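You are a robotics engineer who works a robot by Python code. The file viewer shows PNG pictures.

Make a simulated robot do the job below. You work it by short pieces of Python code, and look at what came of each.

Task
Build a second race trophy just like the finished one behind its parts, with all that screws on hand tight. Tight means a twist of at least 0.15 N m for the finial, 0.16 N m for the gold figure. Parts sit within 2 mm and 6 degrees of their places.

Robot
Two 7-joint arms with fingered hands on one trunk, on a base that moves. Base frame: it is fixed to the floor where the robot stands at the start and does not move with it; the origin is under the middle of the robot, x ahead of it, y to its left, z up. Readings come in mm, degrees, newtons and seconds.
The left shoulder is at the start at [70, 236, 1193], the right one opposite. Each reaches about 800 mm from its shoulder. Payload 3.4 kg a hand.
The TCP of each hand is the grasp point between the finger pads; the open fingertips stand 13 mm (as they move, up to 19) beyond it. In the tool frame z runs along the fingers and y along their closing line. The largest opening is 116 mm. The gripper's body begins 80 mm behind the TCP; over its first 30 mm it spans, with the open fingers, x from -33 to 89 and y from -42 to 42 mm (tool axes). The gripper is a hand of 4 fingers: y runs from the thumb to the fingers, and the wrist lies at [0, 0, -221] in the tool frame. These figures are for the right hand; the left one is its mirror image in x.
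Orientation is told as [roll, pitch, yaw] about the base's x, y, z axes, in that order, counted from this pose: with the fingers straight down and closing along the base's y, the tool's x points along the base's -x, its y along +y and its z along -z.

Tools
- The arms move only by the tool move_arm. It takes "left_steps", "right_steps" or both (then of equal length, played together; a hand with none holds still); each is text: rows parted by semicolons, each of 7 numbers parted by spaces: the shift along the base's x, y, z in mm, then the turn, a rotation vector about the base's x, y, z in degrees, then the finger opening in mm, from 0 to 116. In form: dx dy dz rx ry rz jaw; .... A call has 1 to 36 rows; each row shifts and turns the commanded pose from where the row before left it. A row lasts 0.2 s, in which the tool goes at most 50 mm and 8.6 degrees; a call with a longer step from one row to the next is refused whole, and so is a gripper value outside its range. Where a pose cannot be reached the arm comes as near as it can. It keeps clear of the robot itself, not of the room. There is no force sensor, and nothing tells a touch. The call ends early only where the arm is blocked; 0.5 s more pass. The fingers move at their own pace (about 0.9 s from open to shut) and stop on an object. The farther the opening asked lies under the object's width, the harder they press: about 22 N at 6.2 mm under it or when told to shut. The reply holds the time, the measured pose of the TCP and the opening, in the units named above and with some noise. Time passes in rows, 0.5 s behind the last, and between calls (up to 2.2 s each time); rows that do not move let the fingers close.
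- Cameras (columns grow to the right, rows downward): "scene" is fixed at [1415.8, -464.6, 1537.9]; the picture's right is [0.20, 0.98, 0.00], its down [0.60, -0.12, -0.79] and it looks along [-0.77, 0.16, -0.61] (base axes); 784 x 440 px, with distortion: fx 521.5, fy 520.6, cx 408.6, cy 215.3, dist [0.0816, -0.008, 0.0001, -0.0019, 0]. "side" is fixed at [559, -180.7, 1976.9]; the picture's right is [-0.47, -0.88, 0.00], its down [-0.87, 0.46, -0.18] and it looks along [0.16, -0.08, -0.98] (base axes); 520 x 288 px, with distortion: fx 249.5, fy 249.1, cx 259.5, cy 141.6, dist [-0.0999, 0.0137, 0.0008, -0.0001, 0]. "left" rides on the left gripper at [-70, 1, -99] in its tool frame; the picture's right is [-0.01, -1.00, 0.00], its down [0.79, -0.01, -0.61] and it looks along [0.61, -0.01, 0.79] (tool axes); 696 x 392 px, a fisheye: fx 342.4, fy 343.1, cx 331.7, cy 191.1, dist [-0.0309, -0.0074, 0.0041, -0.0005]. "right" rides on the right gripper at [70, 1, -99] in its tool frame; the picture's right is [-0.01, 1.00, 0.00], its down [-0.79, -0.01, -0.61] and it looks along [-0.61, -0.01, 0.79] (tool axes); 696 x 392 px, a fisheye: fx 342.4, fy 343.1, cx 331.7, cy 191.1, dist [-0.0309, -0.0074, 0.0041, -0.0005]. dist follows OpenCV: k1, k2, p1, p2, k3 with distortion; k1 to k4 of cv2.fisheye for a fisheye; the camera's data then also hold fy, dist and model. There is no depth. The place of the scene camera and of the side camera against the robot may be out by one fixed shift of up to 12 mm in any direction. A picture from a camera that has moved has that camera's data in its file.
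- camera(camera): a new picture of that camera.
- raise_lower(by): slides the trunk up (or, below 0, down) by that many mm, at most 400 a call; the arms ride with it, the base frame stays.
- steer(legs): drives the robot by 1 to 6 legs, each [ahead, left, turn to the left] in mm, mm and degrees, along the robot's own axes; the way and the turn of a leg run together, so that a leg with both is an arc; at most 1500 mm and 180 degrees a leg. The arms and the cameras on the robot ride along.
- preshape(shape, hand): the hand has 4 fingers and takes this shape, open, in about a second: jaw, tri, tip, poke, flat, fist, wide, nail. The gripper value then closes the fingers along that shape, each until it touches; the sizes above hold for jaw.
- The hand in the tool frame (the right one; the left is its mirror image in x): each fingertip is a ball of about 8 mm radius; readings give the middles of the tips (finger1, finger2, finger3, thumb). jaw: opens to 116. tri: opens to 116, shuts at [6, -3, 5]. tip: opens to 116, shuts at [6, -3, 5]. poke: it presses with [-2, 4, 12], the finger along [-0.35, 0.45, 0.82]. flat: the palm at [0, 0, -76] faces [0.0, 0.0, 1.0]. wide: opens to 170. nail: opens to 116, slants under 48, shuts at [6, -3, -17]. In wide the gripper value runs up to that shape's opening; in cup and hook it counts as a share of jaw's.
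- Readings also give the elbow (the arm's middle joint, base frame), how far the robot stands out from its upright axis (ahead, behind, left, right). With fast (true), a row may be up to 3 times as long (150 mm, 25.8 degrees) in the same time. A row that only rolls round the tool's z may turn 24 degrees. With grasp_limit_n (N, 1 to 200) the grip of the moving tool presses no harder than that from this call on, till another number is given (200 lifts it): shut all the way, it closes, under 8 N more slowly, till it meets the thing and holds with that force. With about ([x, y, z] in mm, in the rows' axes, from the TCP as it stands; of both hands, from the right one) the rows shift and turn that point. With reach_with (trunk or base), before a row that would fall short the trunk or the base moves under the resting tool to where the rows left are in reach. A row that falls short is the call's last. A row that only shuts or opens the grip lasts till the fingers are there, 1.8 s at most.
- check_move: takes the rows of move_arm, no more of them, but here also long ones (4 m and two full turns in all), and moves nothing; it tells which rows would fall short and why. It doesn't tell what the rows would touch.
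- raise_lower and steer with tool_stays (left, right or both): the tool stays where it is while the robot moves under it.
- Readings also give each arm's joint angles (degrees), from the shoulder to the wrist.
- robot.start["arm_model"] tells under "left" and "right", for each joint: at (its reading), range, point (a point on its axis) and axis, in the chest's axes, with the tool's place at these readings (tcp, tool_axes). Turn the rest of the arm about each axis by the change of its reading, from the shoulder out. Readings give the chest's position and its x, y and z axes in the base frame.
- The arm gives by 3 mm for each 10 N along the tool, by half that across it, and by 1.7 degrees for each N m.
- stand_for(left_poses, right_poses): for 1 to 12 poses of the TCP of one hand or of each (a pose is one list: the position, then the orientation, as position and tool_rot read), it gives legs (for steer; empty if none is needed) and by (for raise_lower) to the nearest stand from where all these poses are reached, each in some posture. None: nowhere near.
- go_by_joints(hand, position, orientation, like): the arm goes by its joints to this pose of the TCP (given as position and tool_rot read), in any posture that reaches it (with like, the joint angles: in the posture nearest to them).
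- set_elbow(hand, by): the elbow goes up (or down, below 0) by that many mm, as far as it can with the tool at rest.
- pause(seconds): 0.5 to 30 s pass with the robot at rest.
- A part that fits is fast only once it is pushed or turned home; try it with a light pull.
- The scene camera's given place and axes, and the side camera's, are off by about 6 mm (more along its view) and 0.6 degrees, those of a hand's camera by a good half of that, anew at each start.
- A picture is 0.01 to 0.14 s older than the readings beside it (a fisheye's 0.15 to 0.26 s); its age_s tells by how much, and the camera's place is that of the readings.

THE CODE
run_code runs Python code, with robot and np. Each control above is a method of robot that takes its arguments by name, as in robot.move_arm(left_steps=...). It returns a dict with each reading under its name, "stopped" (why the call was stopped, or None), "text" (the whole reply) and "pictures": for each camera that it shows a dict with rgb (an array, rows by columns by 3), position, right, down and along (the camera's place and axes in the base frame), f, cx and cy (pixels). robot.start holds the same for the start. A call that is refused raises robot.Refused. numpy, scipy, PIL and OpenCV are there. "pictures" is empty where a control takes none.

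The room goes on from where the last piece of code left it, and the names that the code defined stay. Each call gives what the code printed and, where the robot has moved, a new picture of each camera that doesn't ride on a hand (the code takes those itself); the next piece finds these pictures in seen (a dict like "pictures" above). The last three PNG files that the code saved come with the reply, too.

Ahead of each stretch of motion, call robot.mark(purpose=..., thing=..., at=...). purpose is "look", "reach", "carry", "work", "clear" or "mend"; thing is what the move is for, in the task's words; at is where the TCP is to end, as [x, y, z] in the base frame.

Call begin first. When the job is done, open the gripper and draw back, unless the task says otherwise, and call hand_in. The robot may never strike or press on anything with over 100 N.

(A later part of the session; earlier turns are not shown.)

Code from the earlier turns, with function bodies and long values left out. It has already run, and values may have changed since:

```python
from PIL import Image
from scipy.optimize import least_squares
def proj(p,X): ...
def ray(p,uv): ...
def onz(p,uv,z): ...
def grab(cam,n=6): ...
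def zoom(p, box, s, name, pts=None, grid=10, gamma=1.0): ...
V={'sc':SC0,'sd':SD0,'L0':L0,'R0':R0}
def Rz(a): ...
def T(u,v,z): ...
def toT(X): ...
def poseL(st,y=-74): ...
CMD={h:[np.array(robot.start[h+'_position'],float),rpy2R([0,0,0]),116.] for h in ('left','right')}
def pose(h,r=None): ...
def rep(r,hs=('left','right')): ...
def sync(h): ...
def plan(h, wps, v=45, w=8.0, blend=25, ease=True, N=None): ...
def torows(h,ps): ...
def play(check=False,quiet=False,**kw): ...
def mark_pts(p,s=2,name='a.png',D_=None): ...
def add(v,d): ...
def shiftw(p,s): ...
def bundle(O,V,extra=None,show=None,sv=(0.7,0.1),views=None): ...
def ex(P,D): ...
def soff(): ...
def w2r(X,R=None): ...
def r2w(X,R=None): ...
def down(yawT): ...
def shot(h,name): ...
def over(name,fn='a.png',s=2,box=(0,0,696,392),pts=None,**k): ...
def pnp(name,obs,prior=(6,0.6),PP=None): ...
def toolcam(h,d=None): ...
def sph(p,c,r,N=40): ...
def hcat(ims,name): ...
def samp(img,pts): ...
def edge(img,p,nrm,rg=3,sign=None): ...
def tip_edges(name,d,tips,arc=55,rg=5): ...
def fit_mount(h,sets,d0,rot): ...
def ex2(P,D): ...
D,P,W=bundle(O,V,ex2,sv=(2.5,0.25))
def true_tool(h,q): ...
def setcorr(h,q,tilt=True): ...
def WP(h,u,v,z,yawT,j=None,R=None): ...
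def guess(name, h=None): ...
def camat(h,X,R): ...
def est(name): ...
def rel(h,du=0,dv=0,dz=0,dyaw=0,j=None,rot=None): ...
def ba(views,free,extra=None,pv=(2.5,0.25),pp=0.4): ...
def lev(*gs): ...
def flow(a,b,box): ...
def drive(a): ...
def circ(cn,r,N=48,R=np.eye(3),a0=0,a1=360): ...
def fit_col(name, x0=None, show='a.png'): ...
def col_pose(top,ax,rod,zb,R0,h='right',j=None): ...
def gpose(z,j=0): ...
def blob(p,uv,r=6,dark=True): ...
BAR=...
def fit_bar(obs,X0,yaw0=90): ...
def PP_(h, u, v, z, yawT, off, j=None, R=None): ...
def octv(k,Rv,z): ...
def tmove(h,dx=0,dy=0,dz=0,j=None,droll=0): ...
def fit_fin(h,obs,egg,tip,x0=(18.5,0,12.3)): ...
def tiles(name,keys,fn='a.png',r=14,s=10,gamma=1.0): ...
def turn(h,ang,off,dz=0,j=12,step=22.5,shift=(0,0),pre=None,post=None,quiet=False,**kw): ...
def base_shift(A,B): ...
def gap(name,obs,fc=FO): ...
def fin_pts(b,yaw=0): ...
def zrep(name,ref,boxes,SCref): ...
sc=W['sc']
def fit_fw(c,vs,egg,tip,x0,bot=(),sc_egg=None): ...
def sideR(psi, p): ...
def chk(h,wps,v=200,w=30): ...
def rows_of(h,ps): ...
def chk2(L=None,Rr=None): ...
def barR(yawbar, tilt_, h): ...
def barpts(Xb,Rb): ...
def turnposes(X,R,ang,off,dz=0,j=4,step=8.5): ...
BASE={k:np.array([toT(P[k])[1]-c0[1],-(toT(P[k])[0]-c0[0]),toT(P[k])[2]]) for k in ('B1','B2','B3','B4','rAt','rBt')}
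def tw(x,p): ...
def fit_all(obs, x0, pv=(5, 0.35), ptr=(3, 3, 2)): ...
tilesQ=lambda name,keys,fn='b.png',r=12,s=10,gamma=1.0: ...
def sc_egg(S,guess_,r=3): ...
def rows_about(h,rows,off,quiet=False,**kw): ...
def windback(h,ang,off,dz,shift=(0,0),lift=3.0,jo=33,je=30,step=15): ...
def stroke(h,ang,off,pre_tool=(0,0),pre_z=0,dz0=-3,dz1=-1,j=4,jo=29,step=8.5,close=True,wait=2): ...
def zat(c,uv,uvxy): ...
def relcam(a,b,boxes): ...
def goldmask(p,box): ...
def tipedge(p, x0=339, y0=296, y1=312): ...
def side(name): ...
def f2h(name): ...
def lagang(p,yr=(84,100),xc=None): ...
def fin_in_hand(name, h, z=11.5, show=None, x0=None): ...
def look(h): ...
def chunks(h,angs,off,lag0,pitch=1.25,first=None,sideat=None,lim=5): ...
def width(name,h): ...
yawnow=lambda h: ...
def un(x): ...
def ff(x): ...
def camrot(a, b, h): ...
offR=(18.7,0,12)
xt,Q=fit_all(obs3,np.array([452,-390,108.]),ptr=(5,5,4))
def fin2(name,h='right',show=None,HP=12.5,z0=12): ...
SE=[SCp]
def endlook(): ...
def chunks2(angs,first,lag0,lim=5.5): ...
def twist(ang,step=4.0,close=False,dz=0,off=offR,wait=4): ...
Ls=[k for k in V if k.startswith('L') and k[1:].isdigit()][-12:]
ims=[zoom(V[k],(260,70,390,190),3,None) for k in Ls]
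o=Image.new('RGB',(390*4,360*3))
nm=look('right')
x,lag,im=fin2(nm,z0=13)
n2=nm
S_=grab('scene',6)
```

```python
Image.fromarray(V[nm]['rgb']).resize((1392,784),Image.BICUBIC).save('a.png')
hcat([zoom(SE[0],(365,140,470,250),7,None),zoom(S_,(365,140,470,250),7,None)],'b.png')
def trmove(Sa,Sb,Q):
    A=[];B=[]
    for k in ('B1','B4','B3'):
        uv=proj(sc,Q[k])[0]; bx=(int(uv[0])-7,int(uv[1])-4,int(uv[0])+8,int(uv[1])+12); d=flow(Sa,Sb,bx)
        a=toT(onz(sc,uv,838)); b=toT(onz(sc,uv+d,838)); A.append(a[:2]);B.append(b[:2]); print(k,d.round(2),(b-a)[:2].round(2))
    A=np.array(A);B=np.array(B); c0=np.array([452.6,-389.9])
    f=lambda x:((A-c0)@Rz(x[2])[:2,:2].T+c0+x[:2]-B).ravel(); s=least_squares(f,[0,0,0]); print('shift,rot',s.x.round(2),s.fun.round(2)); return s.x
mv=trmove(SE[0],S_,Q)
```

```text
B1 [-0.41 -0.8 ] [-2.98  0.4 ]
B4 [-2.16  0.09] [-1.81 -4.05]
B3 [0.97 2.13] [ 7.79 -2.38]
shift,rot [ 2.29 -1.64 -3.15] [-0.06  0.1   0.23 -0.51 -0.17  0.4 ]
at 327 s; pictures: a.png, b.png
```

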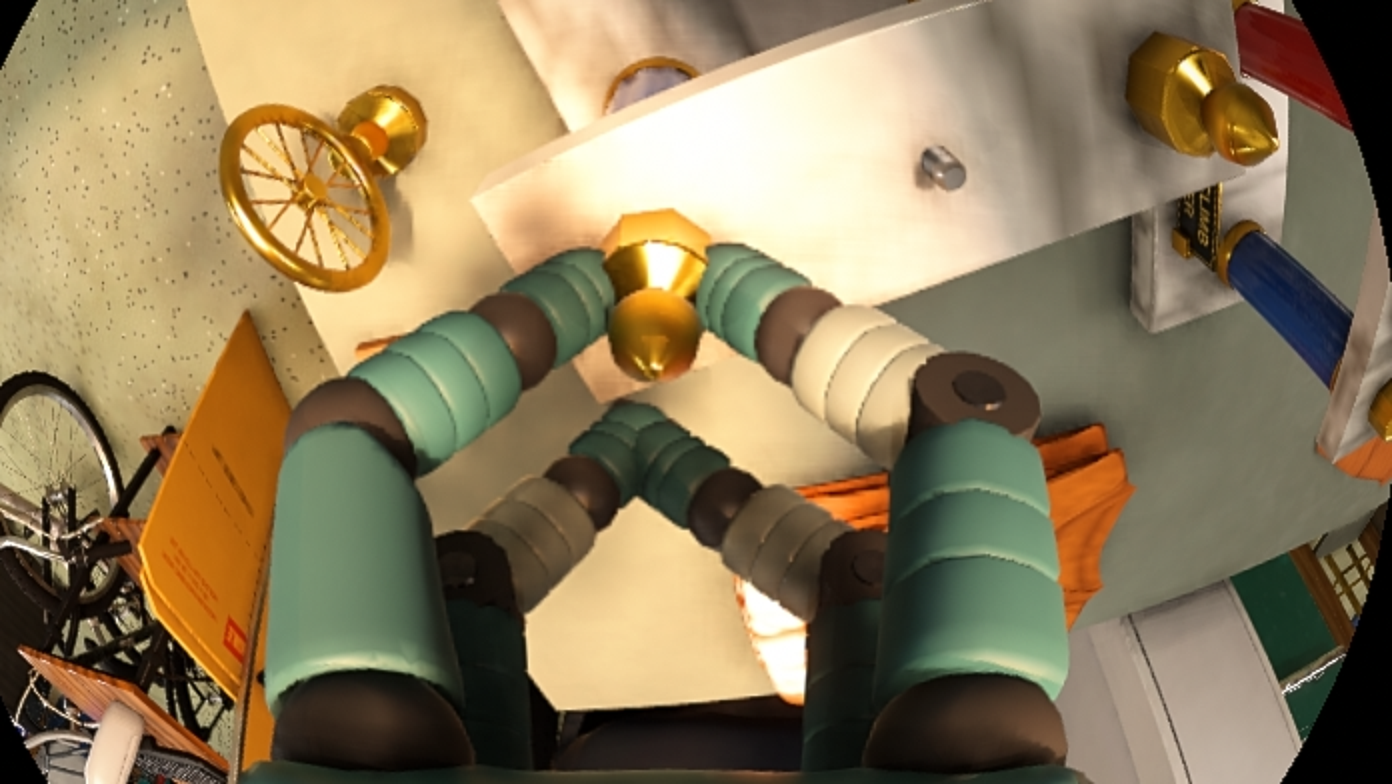

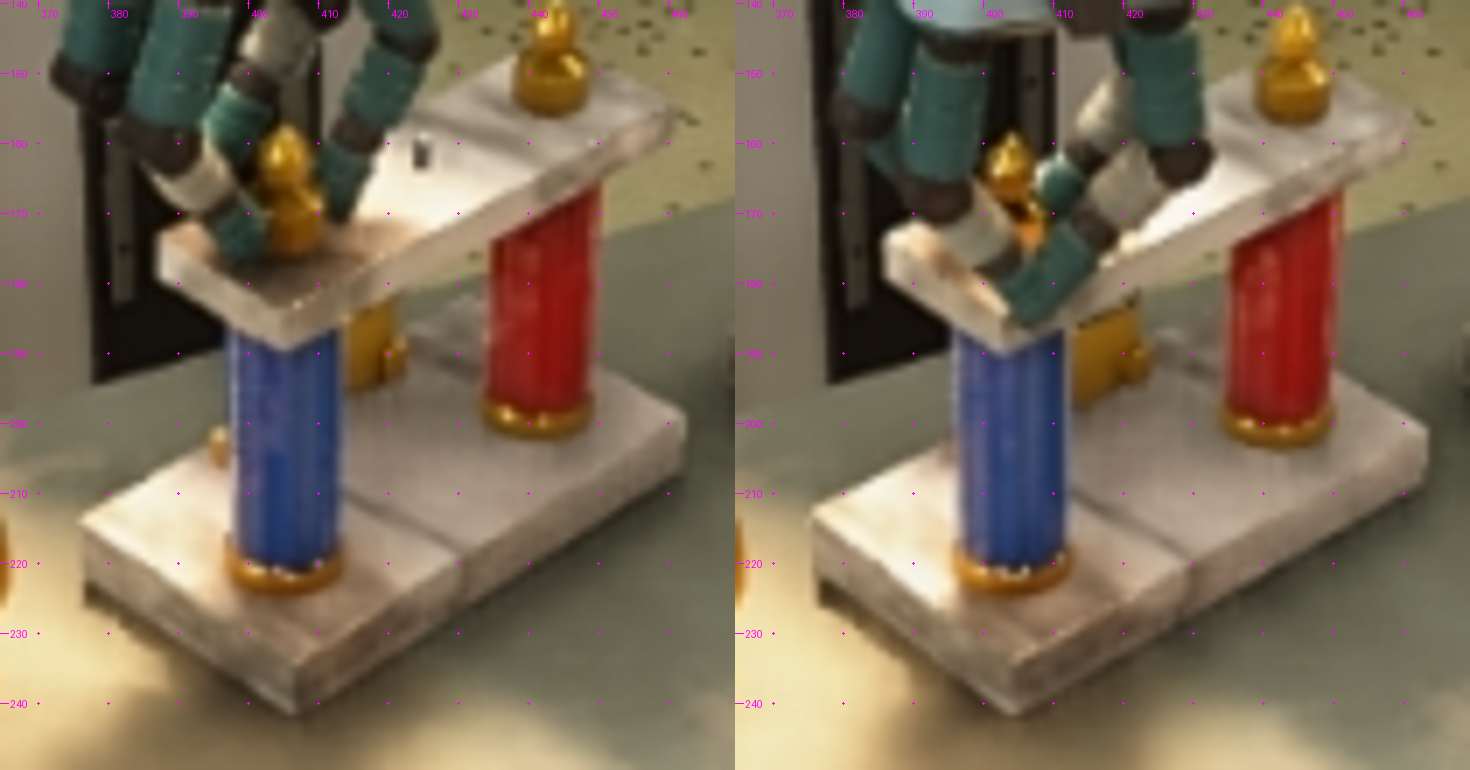

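```python
r=rows_about('right',[(0,0,0,0,0,0,31),(0,0,0,0,0,0,31)],offR)
nm=look('right'); x,lag,im=fin2(nm,z0=13); camrot(n2,nm,'right'); n3=nm
S2=grab('scene',6); mv=trmove(SE[0],S2,Q); im.save('a.png')
```

```text
t 328.4 stopped None
right T [ 484.89 -446.89  971.6 ] rot [-0.2, 0.3, 4.7] open 32.0 q [69.7, 55.0, -68.2, 125.9, 83.6, -100.9, -10.9] | meas-cmd [-0.3   2.54  2.97] [ 0.07 -0.08  0.44]
[[19.0, 24.4, 3.3], [-19.0, 22.6, 4.0], [-18.8, -23.7, 5.5], [18.2, -23.9, 3.8]]
R82 x,y,z [19.37 -2.24 11.84] lag 8.1 score 6.23
300 pts; TCP shift [0.28 0.53 0.78] rot(T) [ 0.08  0.13 -0.33] med res 0.07457421964744526
B1 [-0.4  -0.75] [-2.8   0.35]
B4 [-2.27 -0.06] [-2.32 -4.05]
B3 [1.36 2.22] [ 8.48 -1.79]
shift,rot [ 2.5  -1.44 -3.35] [-0.37  0.5   0.69 -0.48 -0.32 -0.02]
at 328 s; pictures: scene, side, a.png
```

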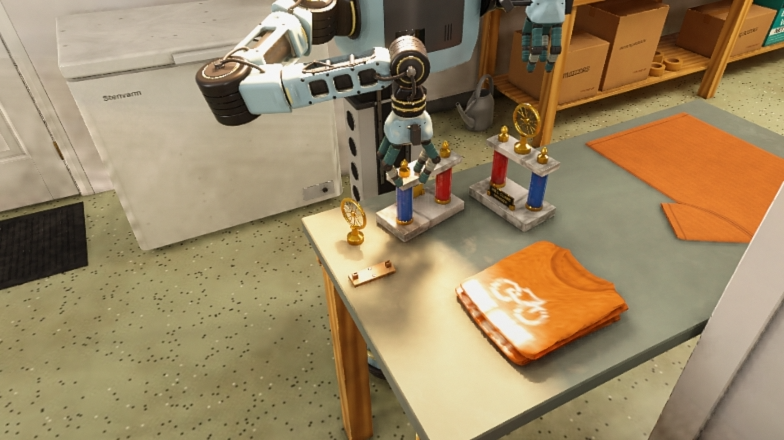

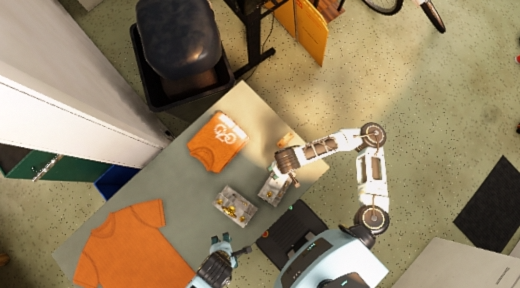

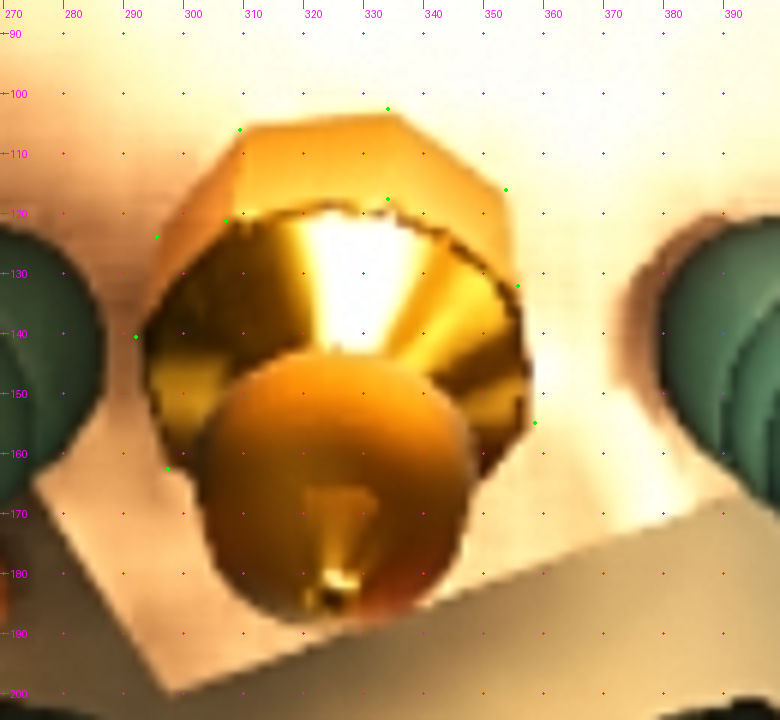

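```python
print(CMD['right'][0][2])
r=windback('right',53,offR,2.6,shift=(-0.7,-2.2),step=12)
nm=look('right'); x,lag,im0=fin2(nm,z0=12.5); im0.save('b.png'); n4=nm
xe=x[0]+0.42*(x[2]-13); print(xe,yawnow('right'))
S3=grab('scene',6); mv=trmove(SE[0],S3,Q)
```

```text
968.6294926978043
t 330.6 stopped None
right T [ 481.33 -432.54  974.  ] rot [0.1, 0.0, 57.5] open 30.1 q [70.4, 52.8, -68.7, 126.5, 83.6, -101.2, -60.8] | meas-cmd [1.13 2.88 2.77] [0.52 0.1  0.24]
[[18.9, 23.1, 3.7], [-18.7, 23.5, 4.8], [-19.2, -23.2, 4.9], [17.7, -22.8, 4.2]]
R83 x,y,z [19.27  0.96 13.68] lag -1.1 score 5.71
19.554027635336062 41.16039631922928
B1 [-0.14 -0.7 ] [-2.37  0.77]
B4 [-1.87  0.1 ] [-1.49 -3.56]
B3 [1.35 2.36] [ 8.91 -2.1 ]
shift,rot [ 3.04 -1.24 -3.3 ] [-0.18  0.24  0.46 -0.74 -0.28  0.49]
at 331 s; pictures: scene, side, b.png
```

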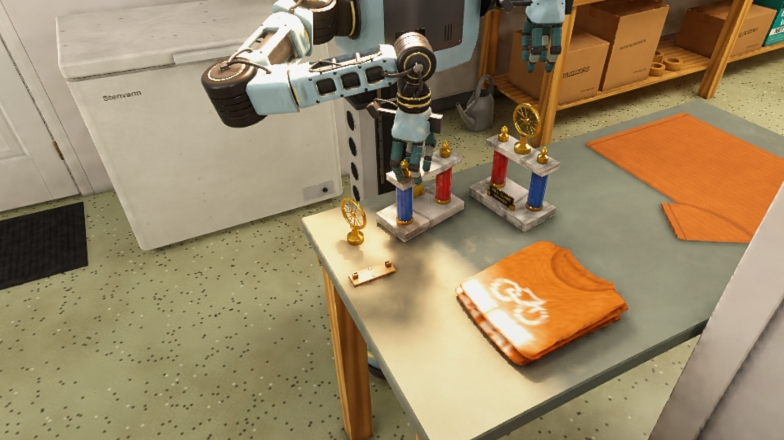

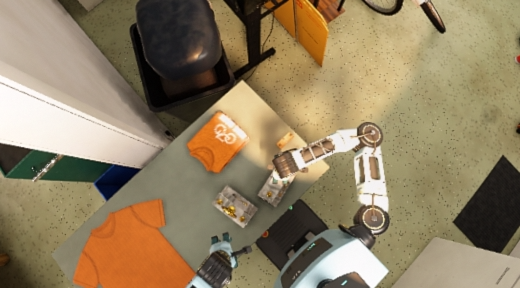

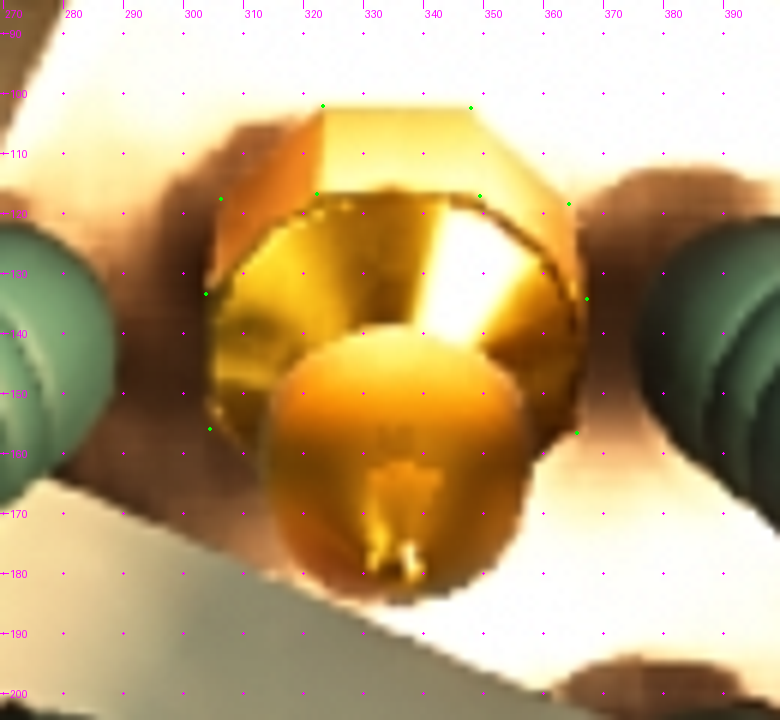

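```python
d=CMD['right'][1]@np.array([0.6,0.8,0])
rows=[(d[0],d[1],-1.0,0,0,0,26)]+[(0,0,0,0,0,0,0)]*3+[(0,0,0,0,0,-4,0)]*5
r=rows_about('right',rows,offR)
nm=look('right'); x,lag,im=fin2(nm,z0=12.8); im.save('a.png'); n5=nm
S4=grab('scene',6); mv=trmove(SE[0],S4,Q)
```

```text
t 333.2 stopped None
right T [ 482.23 -439.15  971.3 ] rot [-0.1, -0.1, 38.1] open 11.1 q [69.7, 53.9, -68.7, 126.7, 83.0, -100.8, -42.2] | meas-cmd [-0.38  1.64  1.07] [ 0.42 -0.28  0.84]
[[19.2, 15.6, 4.1], [-19.3, 4.3, 5.8], [-19.5, -5.1, 4.1], [18.7, -14.8, 3.9]]
R84 x,y,z [17.47  0.82 11.15] lag 16.6 score 5.63
B1 [-0.37 -0.73] [-2.7   0.37]
B4 [-2.19  0.12] [-1.74 -4.15]
B3 [1.33 2.24] [ 8.53 -1.91]
shift,rot [ 2.72 -1.51 -3.29] [-0.16  0.37  0.4  -0.41 -0.24  0.04]
at 333 s; pictures: scene, side, a.png
```

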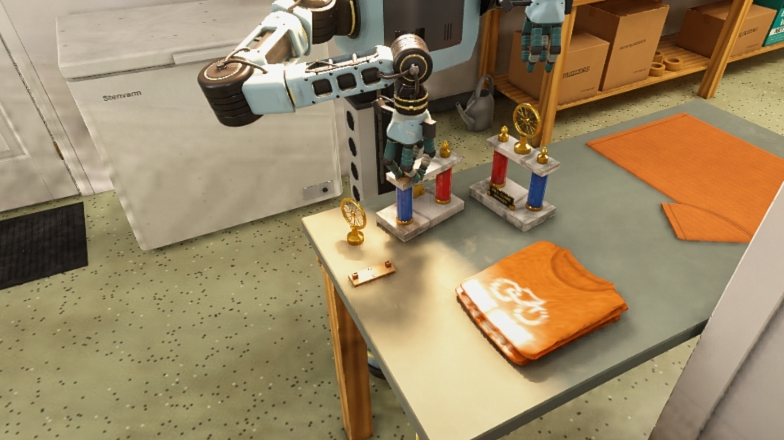

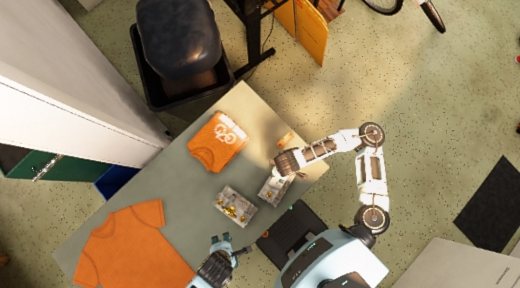

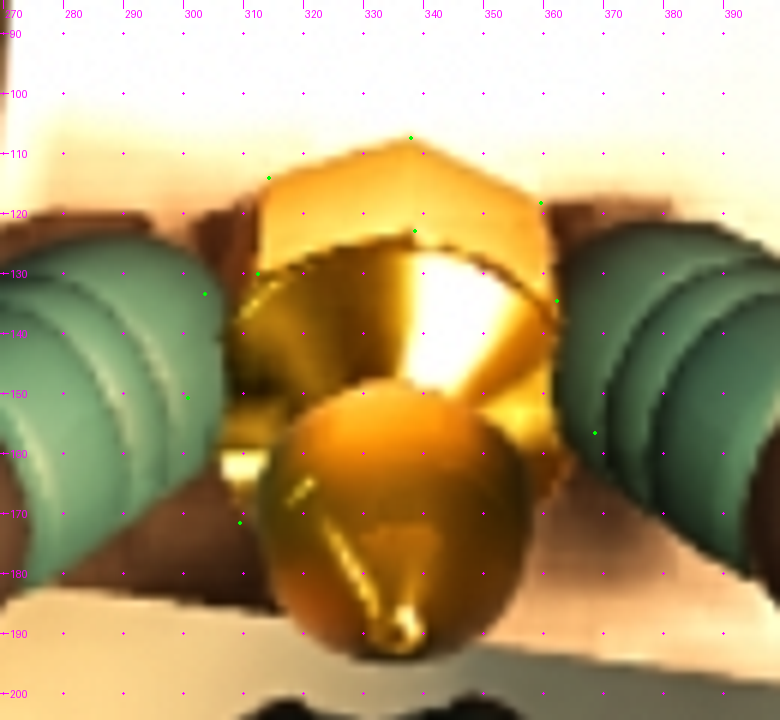

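```python
r=twist(8,step=4)
nm=look('right'); x,lag,im=fin2(nm,z0=12); im.save('a.png'); n6=nm
S4=grab('scene',6); mv=trmove(SE[0],S4,Q)
```

```text
t 334.1 stopped None
right T [ 481.88 -441.45  971.  ] rot [0.0, 0.1, 29.9] open 10.5 q [69.3, 54.3, -68.2, 126.5, 83.1, -100.9, -34.7] | meas-cmd [-1.51  1.85  0.77] [ 0.37 -0.12  0.64]
[[19.3, 14.1, 3.8], [-19.3, 4.3, 5.8], [-19.5, -5.1, 4.1], [18.0, -15.3, 3.4]]
R85 x,y,z [15.65 -0.31 11.23] lag 19.5 score 5.61
B1 [-0.04 -0.18] [-0.62  0.2 ]
B4 [-1.58  0.45] [-0.22 -3.53]
B3 [1.44 2.33] [ 8.93 -1.89]
shift,rot [ 3.86 -1.4  -2.83] [-0.32  0.32  0.59 -0.51 -0.27  0.19]
at 334 s; pictures: scene, side, a.png
```

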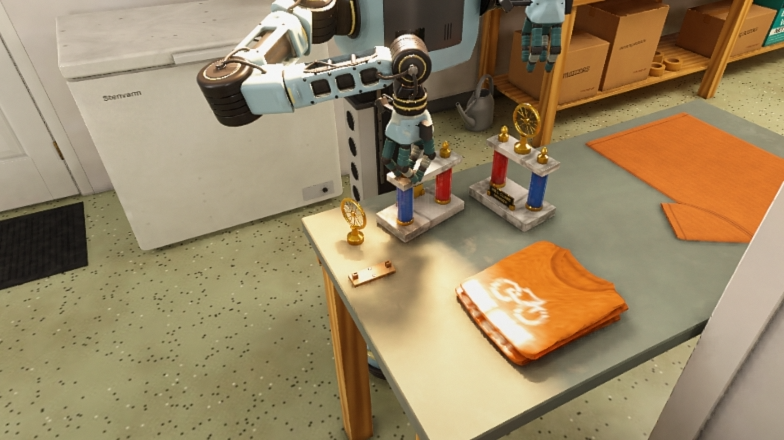

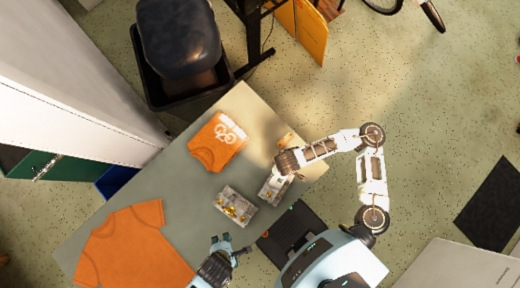

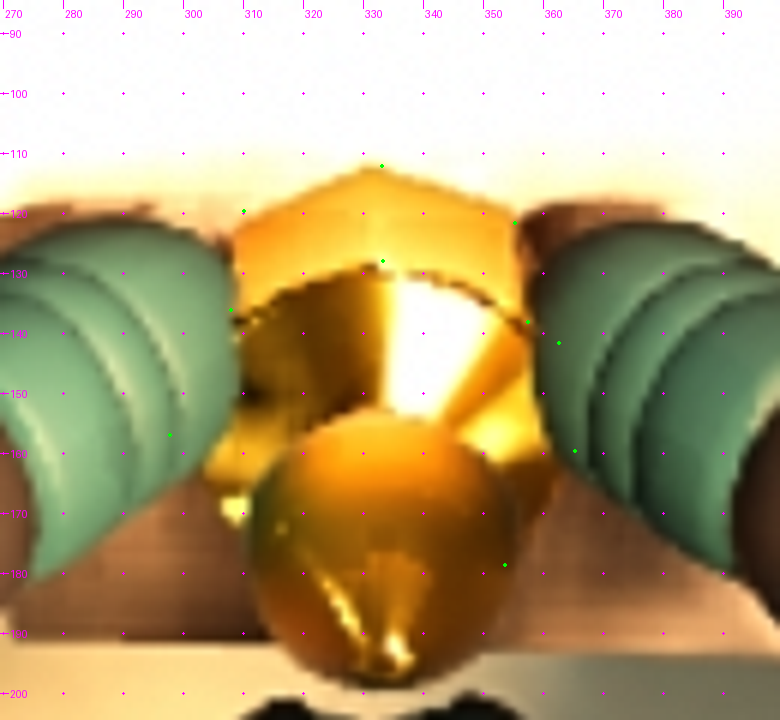

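```python
robot.mark(purpose='clear',thing='finial',at=[float(a) for a in CMD['right'][0]])
r=rows_about('right',[(0,0,0,0,0,0,34)],offR)
nm=look('right'); x,lag,im=fin2(nm,z0=12.5); camrot(n6,nm,'right'); n7=nm
S5=grab('scene',8); mv=trmove(SE[0],S5,Q); im.save('a.png'); Image.fromarray(V[nm]['rgb']).resize((1392,784),Image.BICUBIC).save('b.png')
for a,b in ((n4,n5),(n5,n6),(n4,n7)): camrot(a,b,'right')
```

```text
t 335.3 stopped None
right T [ 483.9  -439.84  973.6 ] rot [-0.1, 0.0, 29.6] open 33.6 q [69.5, 54.1, -68.0, 126.4, 83.2, -101.0, -34.5] | meas-cmd [0.51 3.45 3.37] [ 0.33 -0.25  0.34]
[[18.3, 26.3, 4.4], [-19.8, 24.9, 4.7], [-19.4, -24.6, 5.1], [19.0, -24.9, 5.0]]
R86 x,y,z [15.77  0.09 15.05] lag -16.3 score 6.21
295 pts; TCP shift [1.4  1.25 3.68] rot(T) [ 0.04 -0.06 -1.39] med res 0.254929965243889
B1 [-0.06 -0.13] [-0.47  0.08]
B4 [-1.52  0.48] [-0.09 -3.47]
B3 [1.47 2.35] [ 9.01 -1.86]
shift,rot [ 3.97 -1.42 -2.8 ] [-0.31  0.4   0.62 -0.56 -0.3   0.16]
149 pts; TCP shift [-1.43 -1.83  0.96] rot(T) [ 0.11 -0.16  0.03] med res 20.553296542158137
252 pts; TCP shift [-3.24  0.89  0.55] rot(T) [ 0.02 -0.18 -0.01] med res 17.73637669090499
133 pts; TCP shift [-5.44 -4.93 -2.29] rot(T) [ 1.03  0.11 -1.36] med res 31.348692351048925
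at 335 s; pictures: scene, side, a.png, b.png
```

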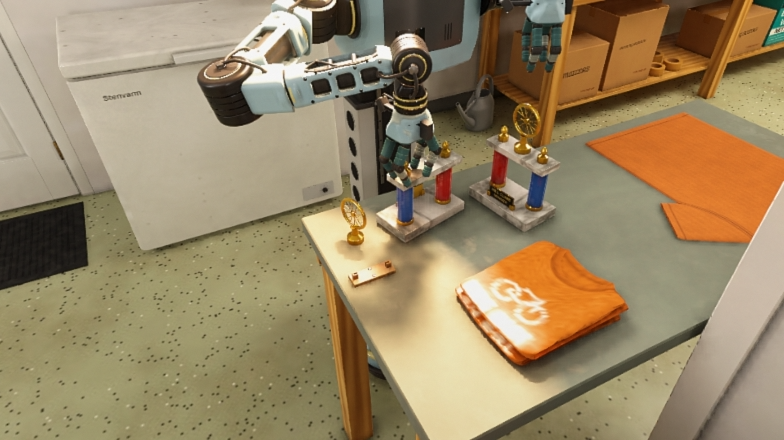

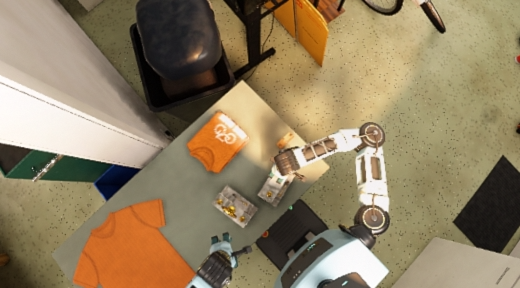

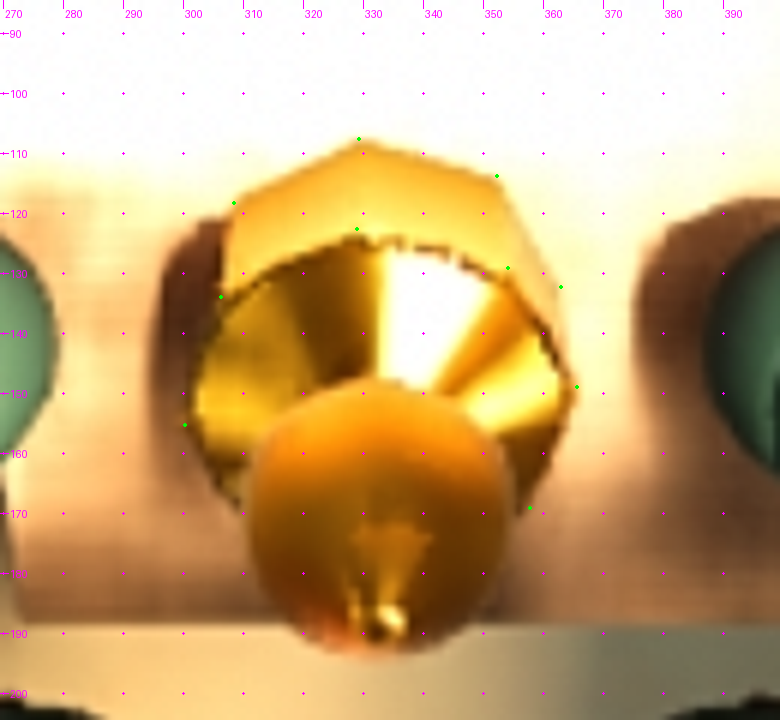

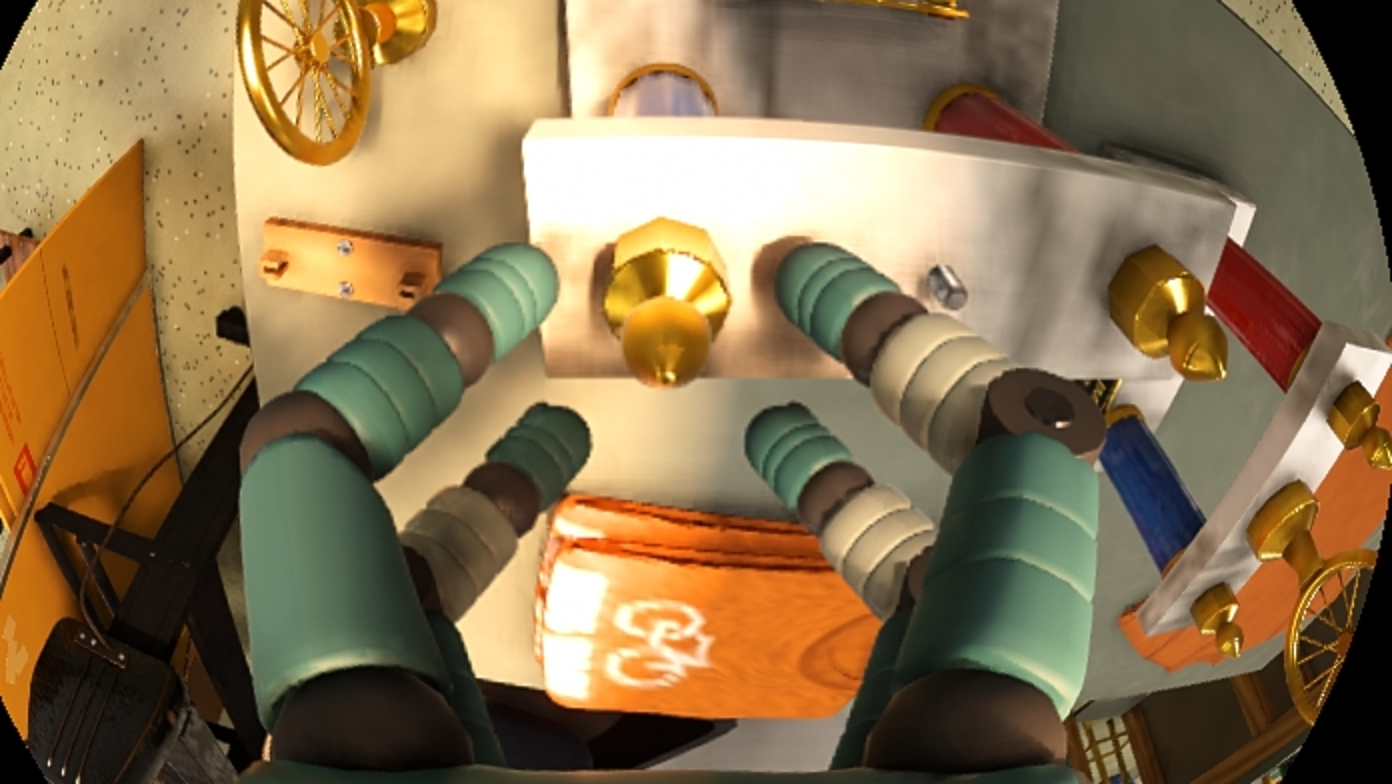

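```python
Qold=dict(Q)
xt2=np.array([452.59+3.97,-389.92-1.42,107.49-2.8])
Q={k:tw(xt2,p) for k,p in BASE.items()}; Q.update({k:tw(xt2+[-0.33,0.71,-1.55],np.array(p,float)+[0,0,957.3]) for k,p in BAR.items()})
Q['fhub']=T(453.2,-553.7,888)
tilesQ(n7,['c--','c-+','b-+','c++','c+-','st','scr','scr2','fhub','mhub'],'a.png')
zoom(V[n3],(100,30,230,160),8,'b.png')
zoom(S5,(325,185,385,255),14,'c.png',pts=proj(sc,[Q['fhub']]))
```

```text
at 335 s; pictures: a.png, b.png, c.png
```

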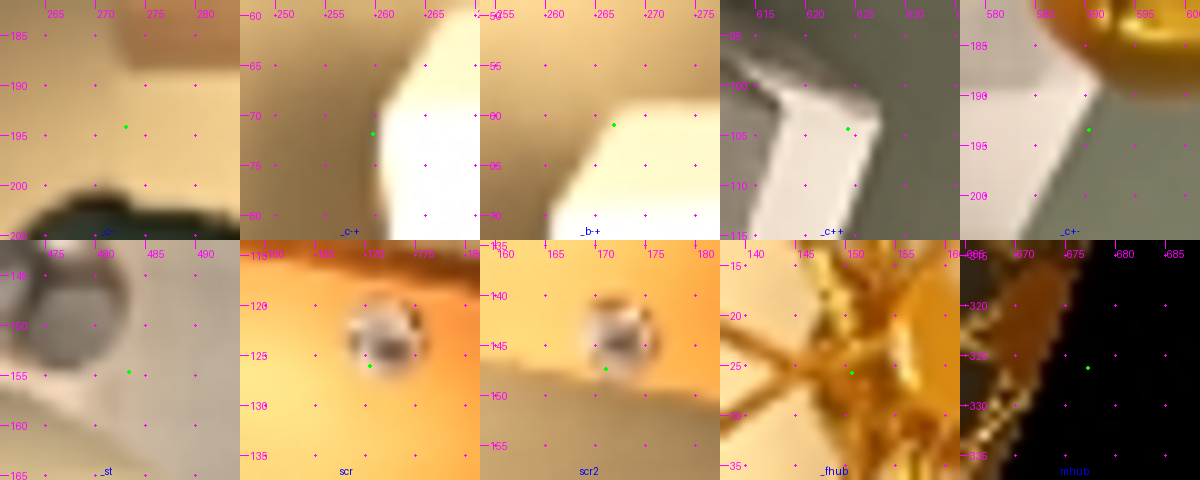

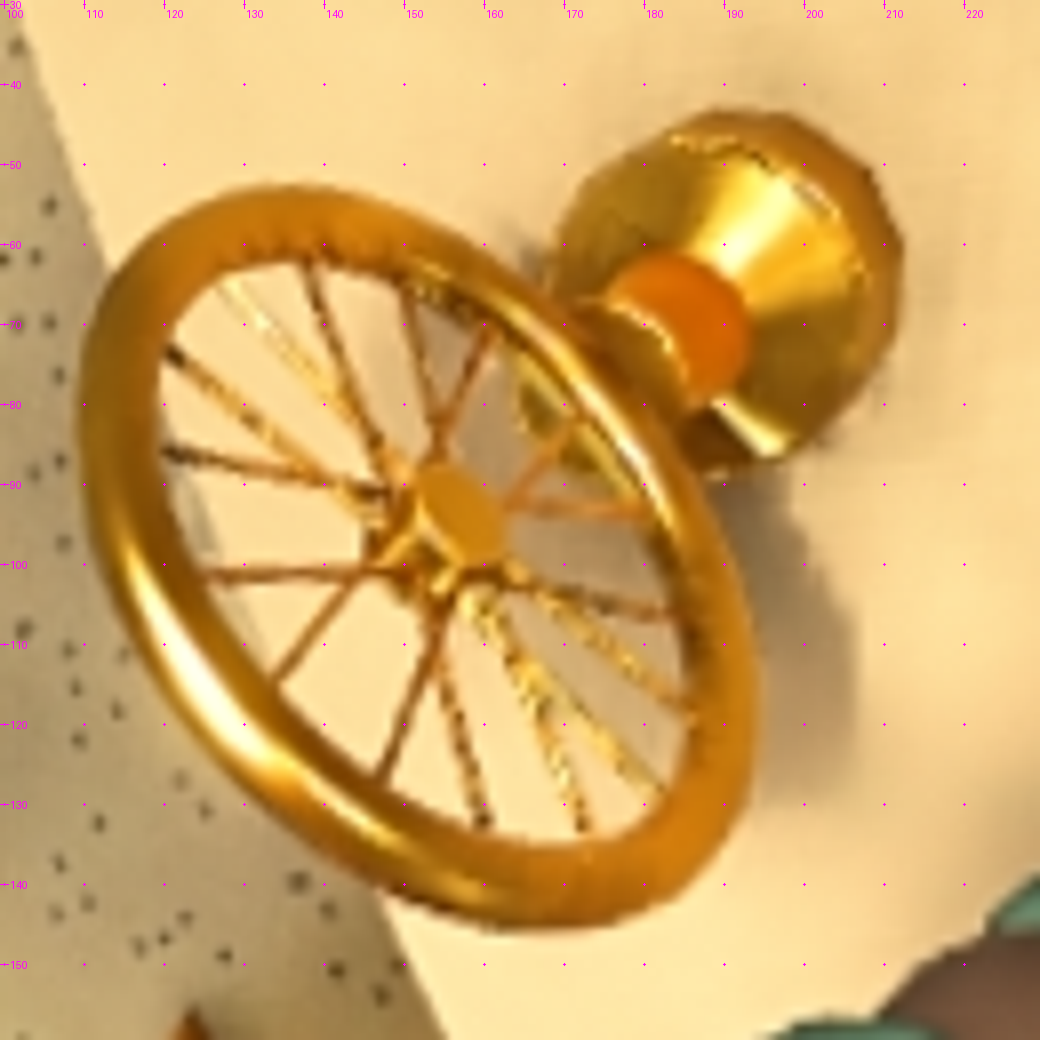

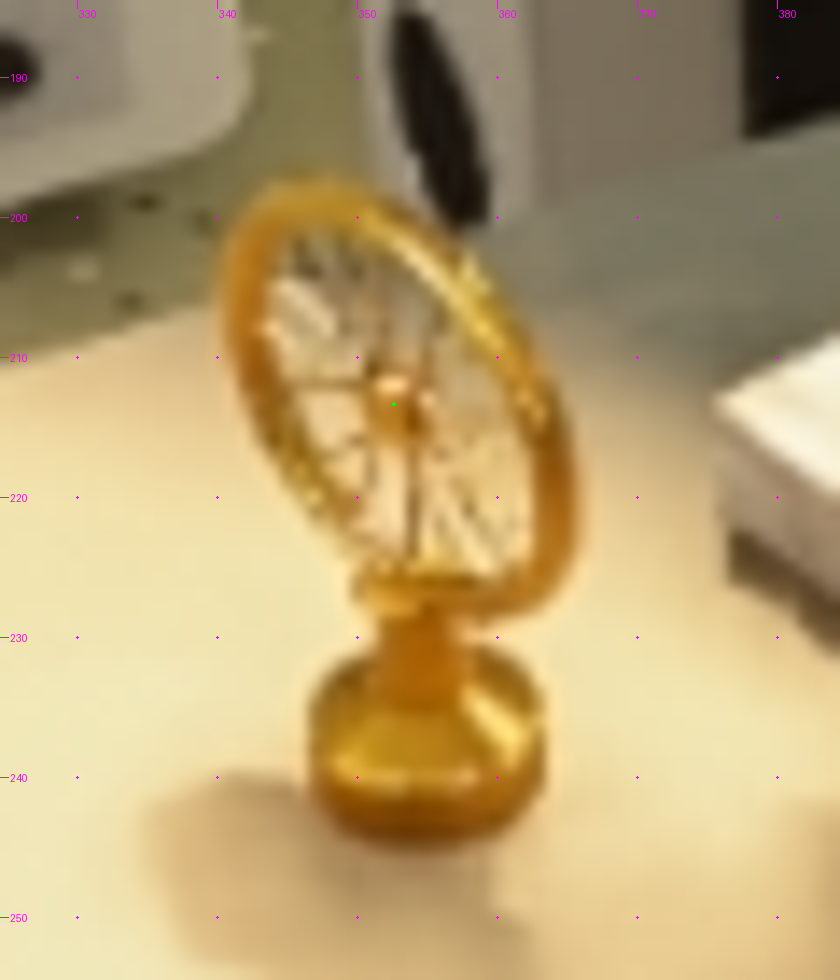

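```python
o86={'c--':(272.5,188.3),'c-+':(260.5,69.3),'b-+':(267,58.7),'c++':(618,102),'c+-':(584,189.5),'st':(476.5,150),'scr':(171.3,123.3),'scr2':(172.3,144.2)}
tilesQ(n3,['c--','c-+','b-+','c++','st','M2','M1','tab2','tab1','scr','scr2'],'a.png')
zoom(S5,(368,135,475,250),9,'b.png',pts=proj(sc,list(Q.values())))
over(n3,'c.png',s=2,pts=list(Q.values())+[P[k] for k in ('M1','M2','M4','tab1','tab2','h1','h2','h3','h4')])
```

```text
at 335 s; pictures: a.png, b.png, c.png
```

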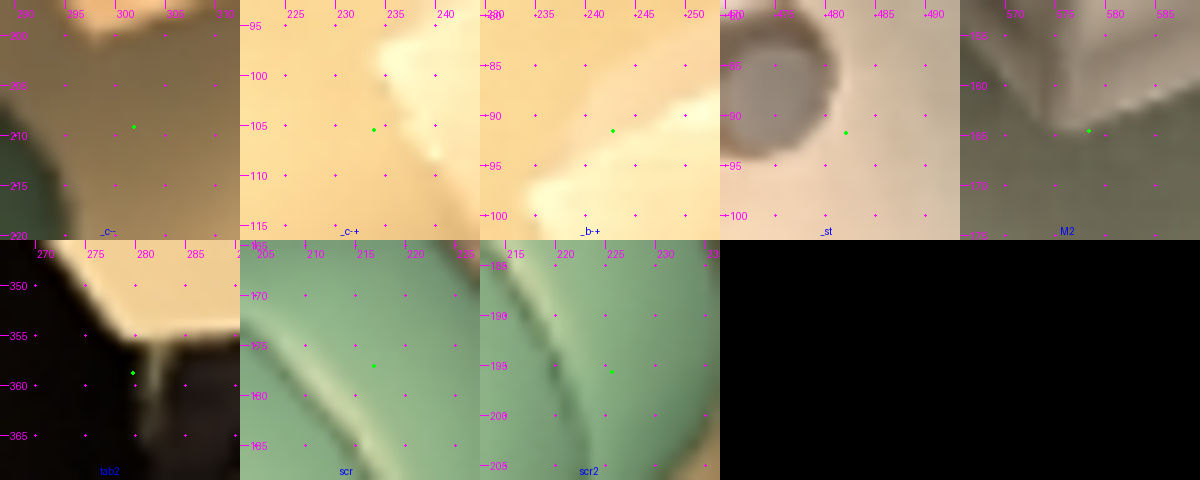

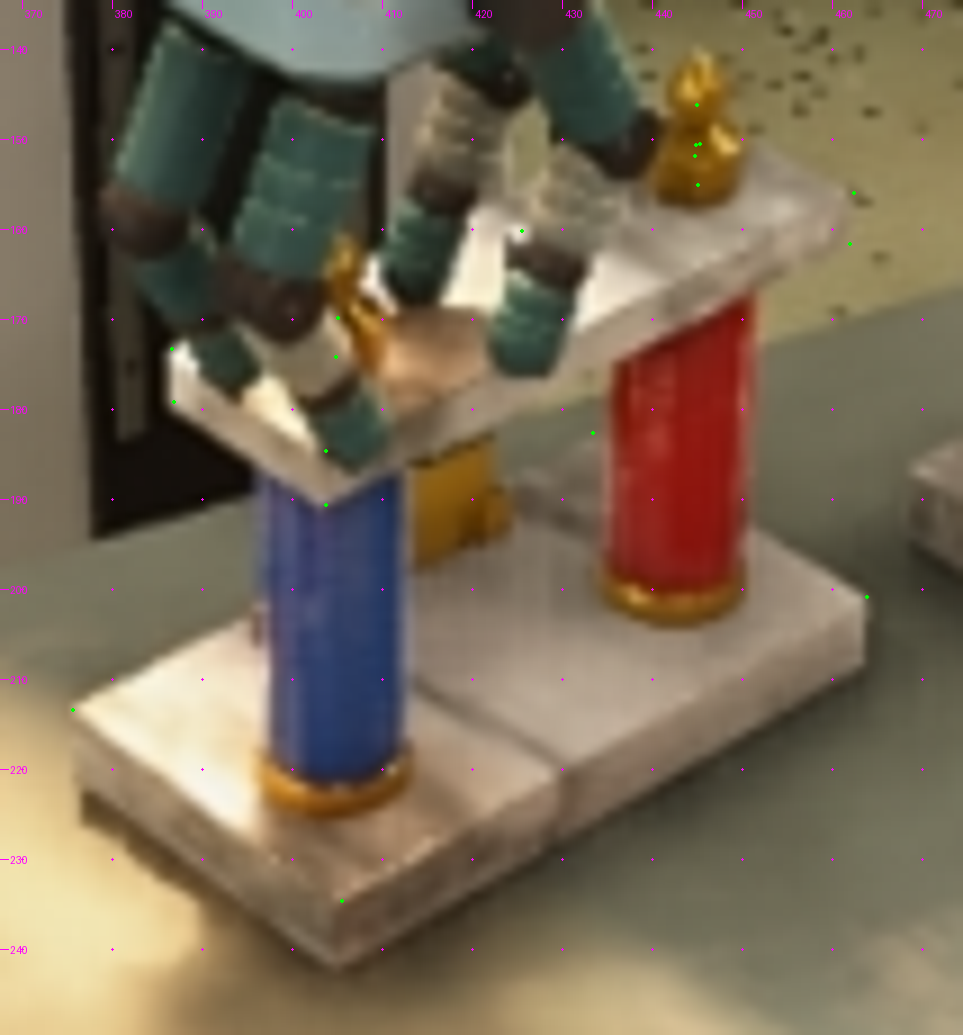

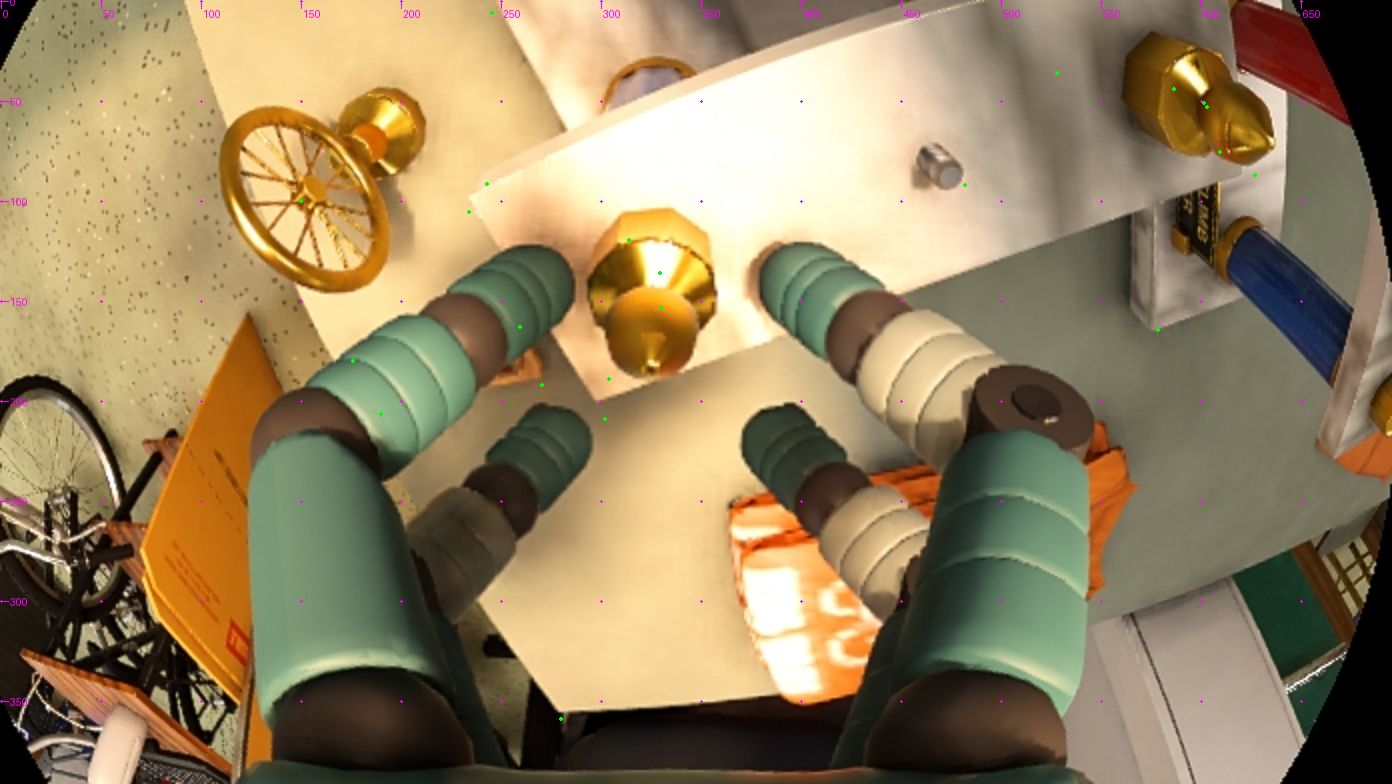

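```python
o82={'c--':(297.7,200.2),'c-+':(233.8,97.7),'st':(474.5,88.2),'tab2':(279,355.6),'M2':(577.3,164.3)}
x82,_=fit_all({n3:o82},np.array([452.59+2.5,-389.92-1.44,107.49-3.35]),ptr=(0.7,0.7,0.4),pv=(6,0.35))
xt,Q=fit_all({'sc':{'B1':(375.4,213.5),'B4':(405.3,234.5),'B3':(463.5,201),'c-+':(386.3,173.3),'c--':(403.8,184.7)},n7:o86},xt2,ptr=(2,2,1),pv=(6,0.35))
# ring fit
ptsR82=[(136,52.7),(120,57.5),(109.3,83),(112.5,104),(121,122),(135,136),(150,143.3),(166,146),(180,143),(190,134),(194.3,116),(191,99),(183,82),(160,60),(148,54.3)]
ptsS=[(347,197.2),(342,199.7),(340.2,205.5),(341.5,213),(345,219.5),(365.8,221),(364.3,226),(360,228.7),(364,212),(358,203.7),(352.5,199)]
def ringpts(x,N=240):
    t=np.linspace(0,2*np.pi,N,endpoint=False); a=T(np.cos(np.radians(x[3])),np.sin(np.radians(x[3])),0)
    return T(*x[:3])+x[4]*(np.cos(t)[:,None]*a+np.sin(t)[:,None]*np.array([0,0,1.]))
def ringres(c,pts,x,rt):
    C=ringpts(x)-c['position']; out=[]
    for uv in pts:
        r_=ray(c,np.array(uv,float)); d=np.linalg.norm(np.cross(C,r_),axis=1); i=d.argmin(); out.append(d[i]-rt)
    return np.array(out)
inR82=[(119.3,80),(121,69),(130,61.7),(140,61.3),(121.5,95),(126,105),(134,117),(146,128),(160,134.3),(175,134.3),(184,127),(186.3,116),(184,103)]
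f=lambda x:np.r_[ringres(W[n3],ptsR82,x,x[5])/0.3,ringres(W[n3],inR82,x,x[5])/0.3,ringres(sc,ptsS,x,x[5])/0.8]
s=least_squares(f,[453,-553.7,888,23,35.5,3.3],loss='soft_l1'); xf=s.x; print(xf.round(2),s.fun.round(1))
print('foot',toT(onz(W[n3],np.array([190.3,65.5]),825)),toT(onz(sc,np.array([355,238]),825)))
hcat([over(n3,None,s=6,box=(100,30,230,160),pts=ringpts(xf,40),grid=10),over(n7,None,s=6,box=(105,0,235,130),pts=ringpts(xf,40),grid=10)],'a.png')
```

```text
trophy [ 455.39 -391.67  103.56] bar off [ 0.3  -0.31 -1.07] rodA [ 443.08 -337.81  968.  ] rodB [ 467.48 -444.69  968.  ] stud [ 455.68 -391.98  967.3 ]
R82 {'c--': [0.2, 0.3], 'c-+': [-0.1, -0.1], 'st': [-0.0, -0.2], 'tab2': [0.2, -0.1], 'M2': [-0.3, 0.1]}
R82 d [-0.39  0.43  4.51] TCP [ 486.8  -446.8   971.07] [ -0.3    0.2  -11.14]
trophy [ 456.34 -391.37  104.09] bar off [-0.15  0.31 -0.9 ] rodA [ 443.53 -337.63  968.  ] rodB [ 468.92 -444.28  968.  ] stud [ 456.19 -391.06  967.3 ]
sc {'B1': [0.1, -0.5], 'B4': [-0.3, -0.1], 'B3': [0.4, 0.0], 'c-+': [0.2, 0.0], 'c--': [-0.3, -0.0]}
R86 {'c--': [-0.1, -0.0], 'c-+': [-0.3, -0.0], 'b-+': [0.1, 0.2], 'c++': [-0.6, -0.1], 'c+-': [0.4, 0.2], 'st': [0.4, -0.1], 'scr': [0.4, -0.1], 'scr2': [-0.3, 0.0]}
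R86 d [-0.92 -0.15  4.34] TCP [ 484.6  -440.33  972.61] [ 0.15 -0.08 13.79]
[ 453.3  -553.86  888.73   20.48   32.38    3.02] [-1.3 -0.6 -0.9  2.1  5.4  5.3  2.6 -0.1 -1.4 -1.3 -0.4  0.5  2.2  0.3 -0.1  1.6 -0.3 -0.6 -0.5  0.5  0.2 -0.9 -1.2  0.1  2.   0.6 -1.  -1.8 -0.3
 -1.2 -0.6  0.3  0.4  0.7  0.2 -0.3  1.2 -0.2 -0.2]
foot [ 452.94 -553.84  825.  ] [ 455.52 -553.8   825.  ]
at 335 s; pictures: a.png
```

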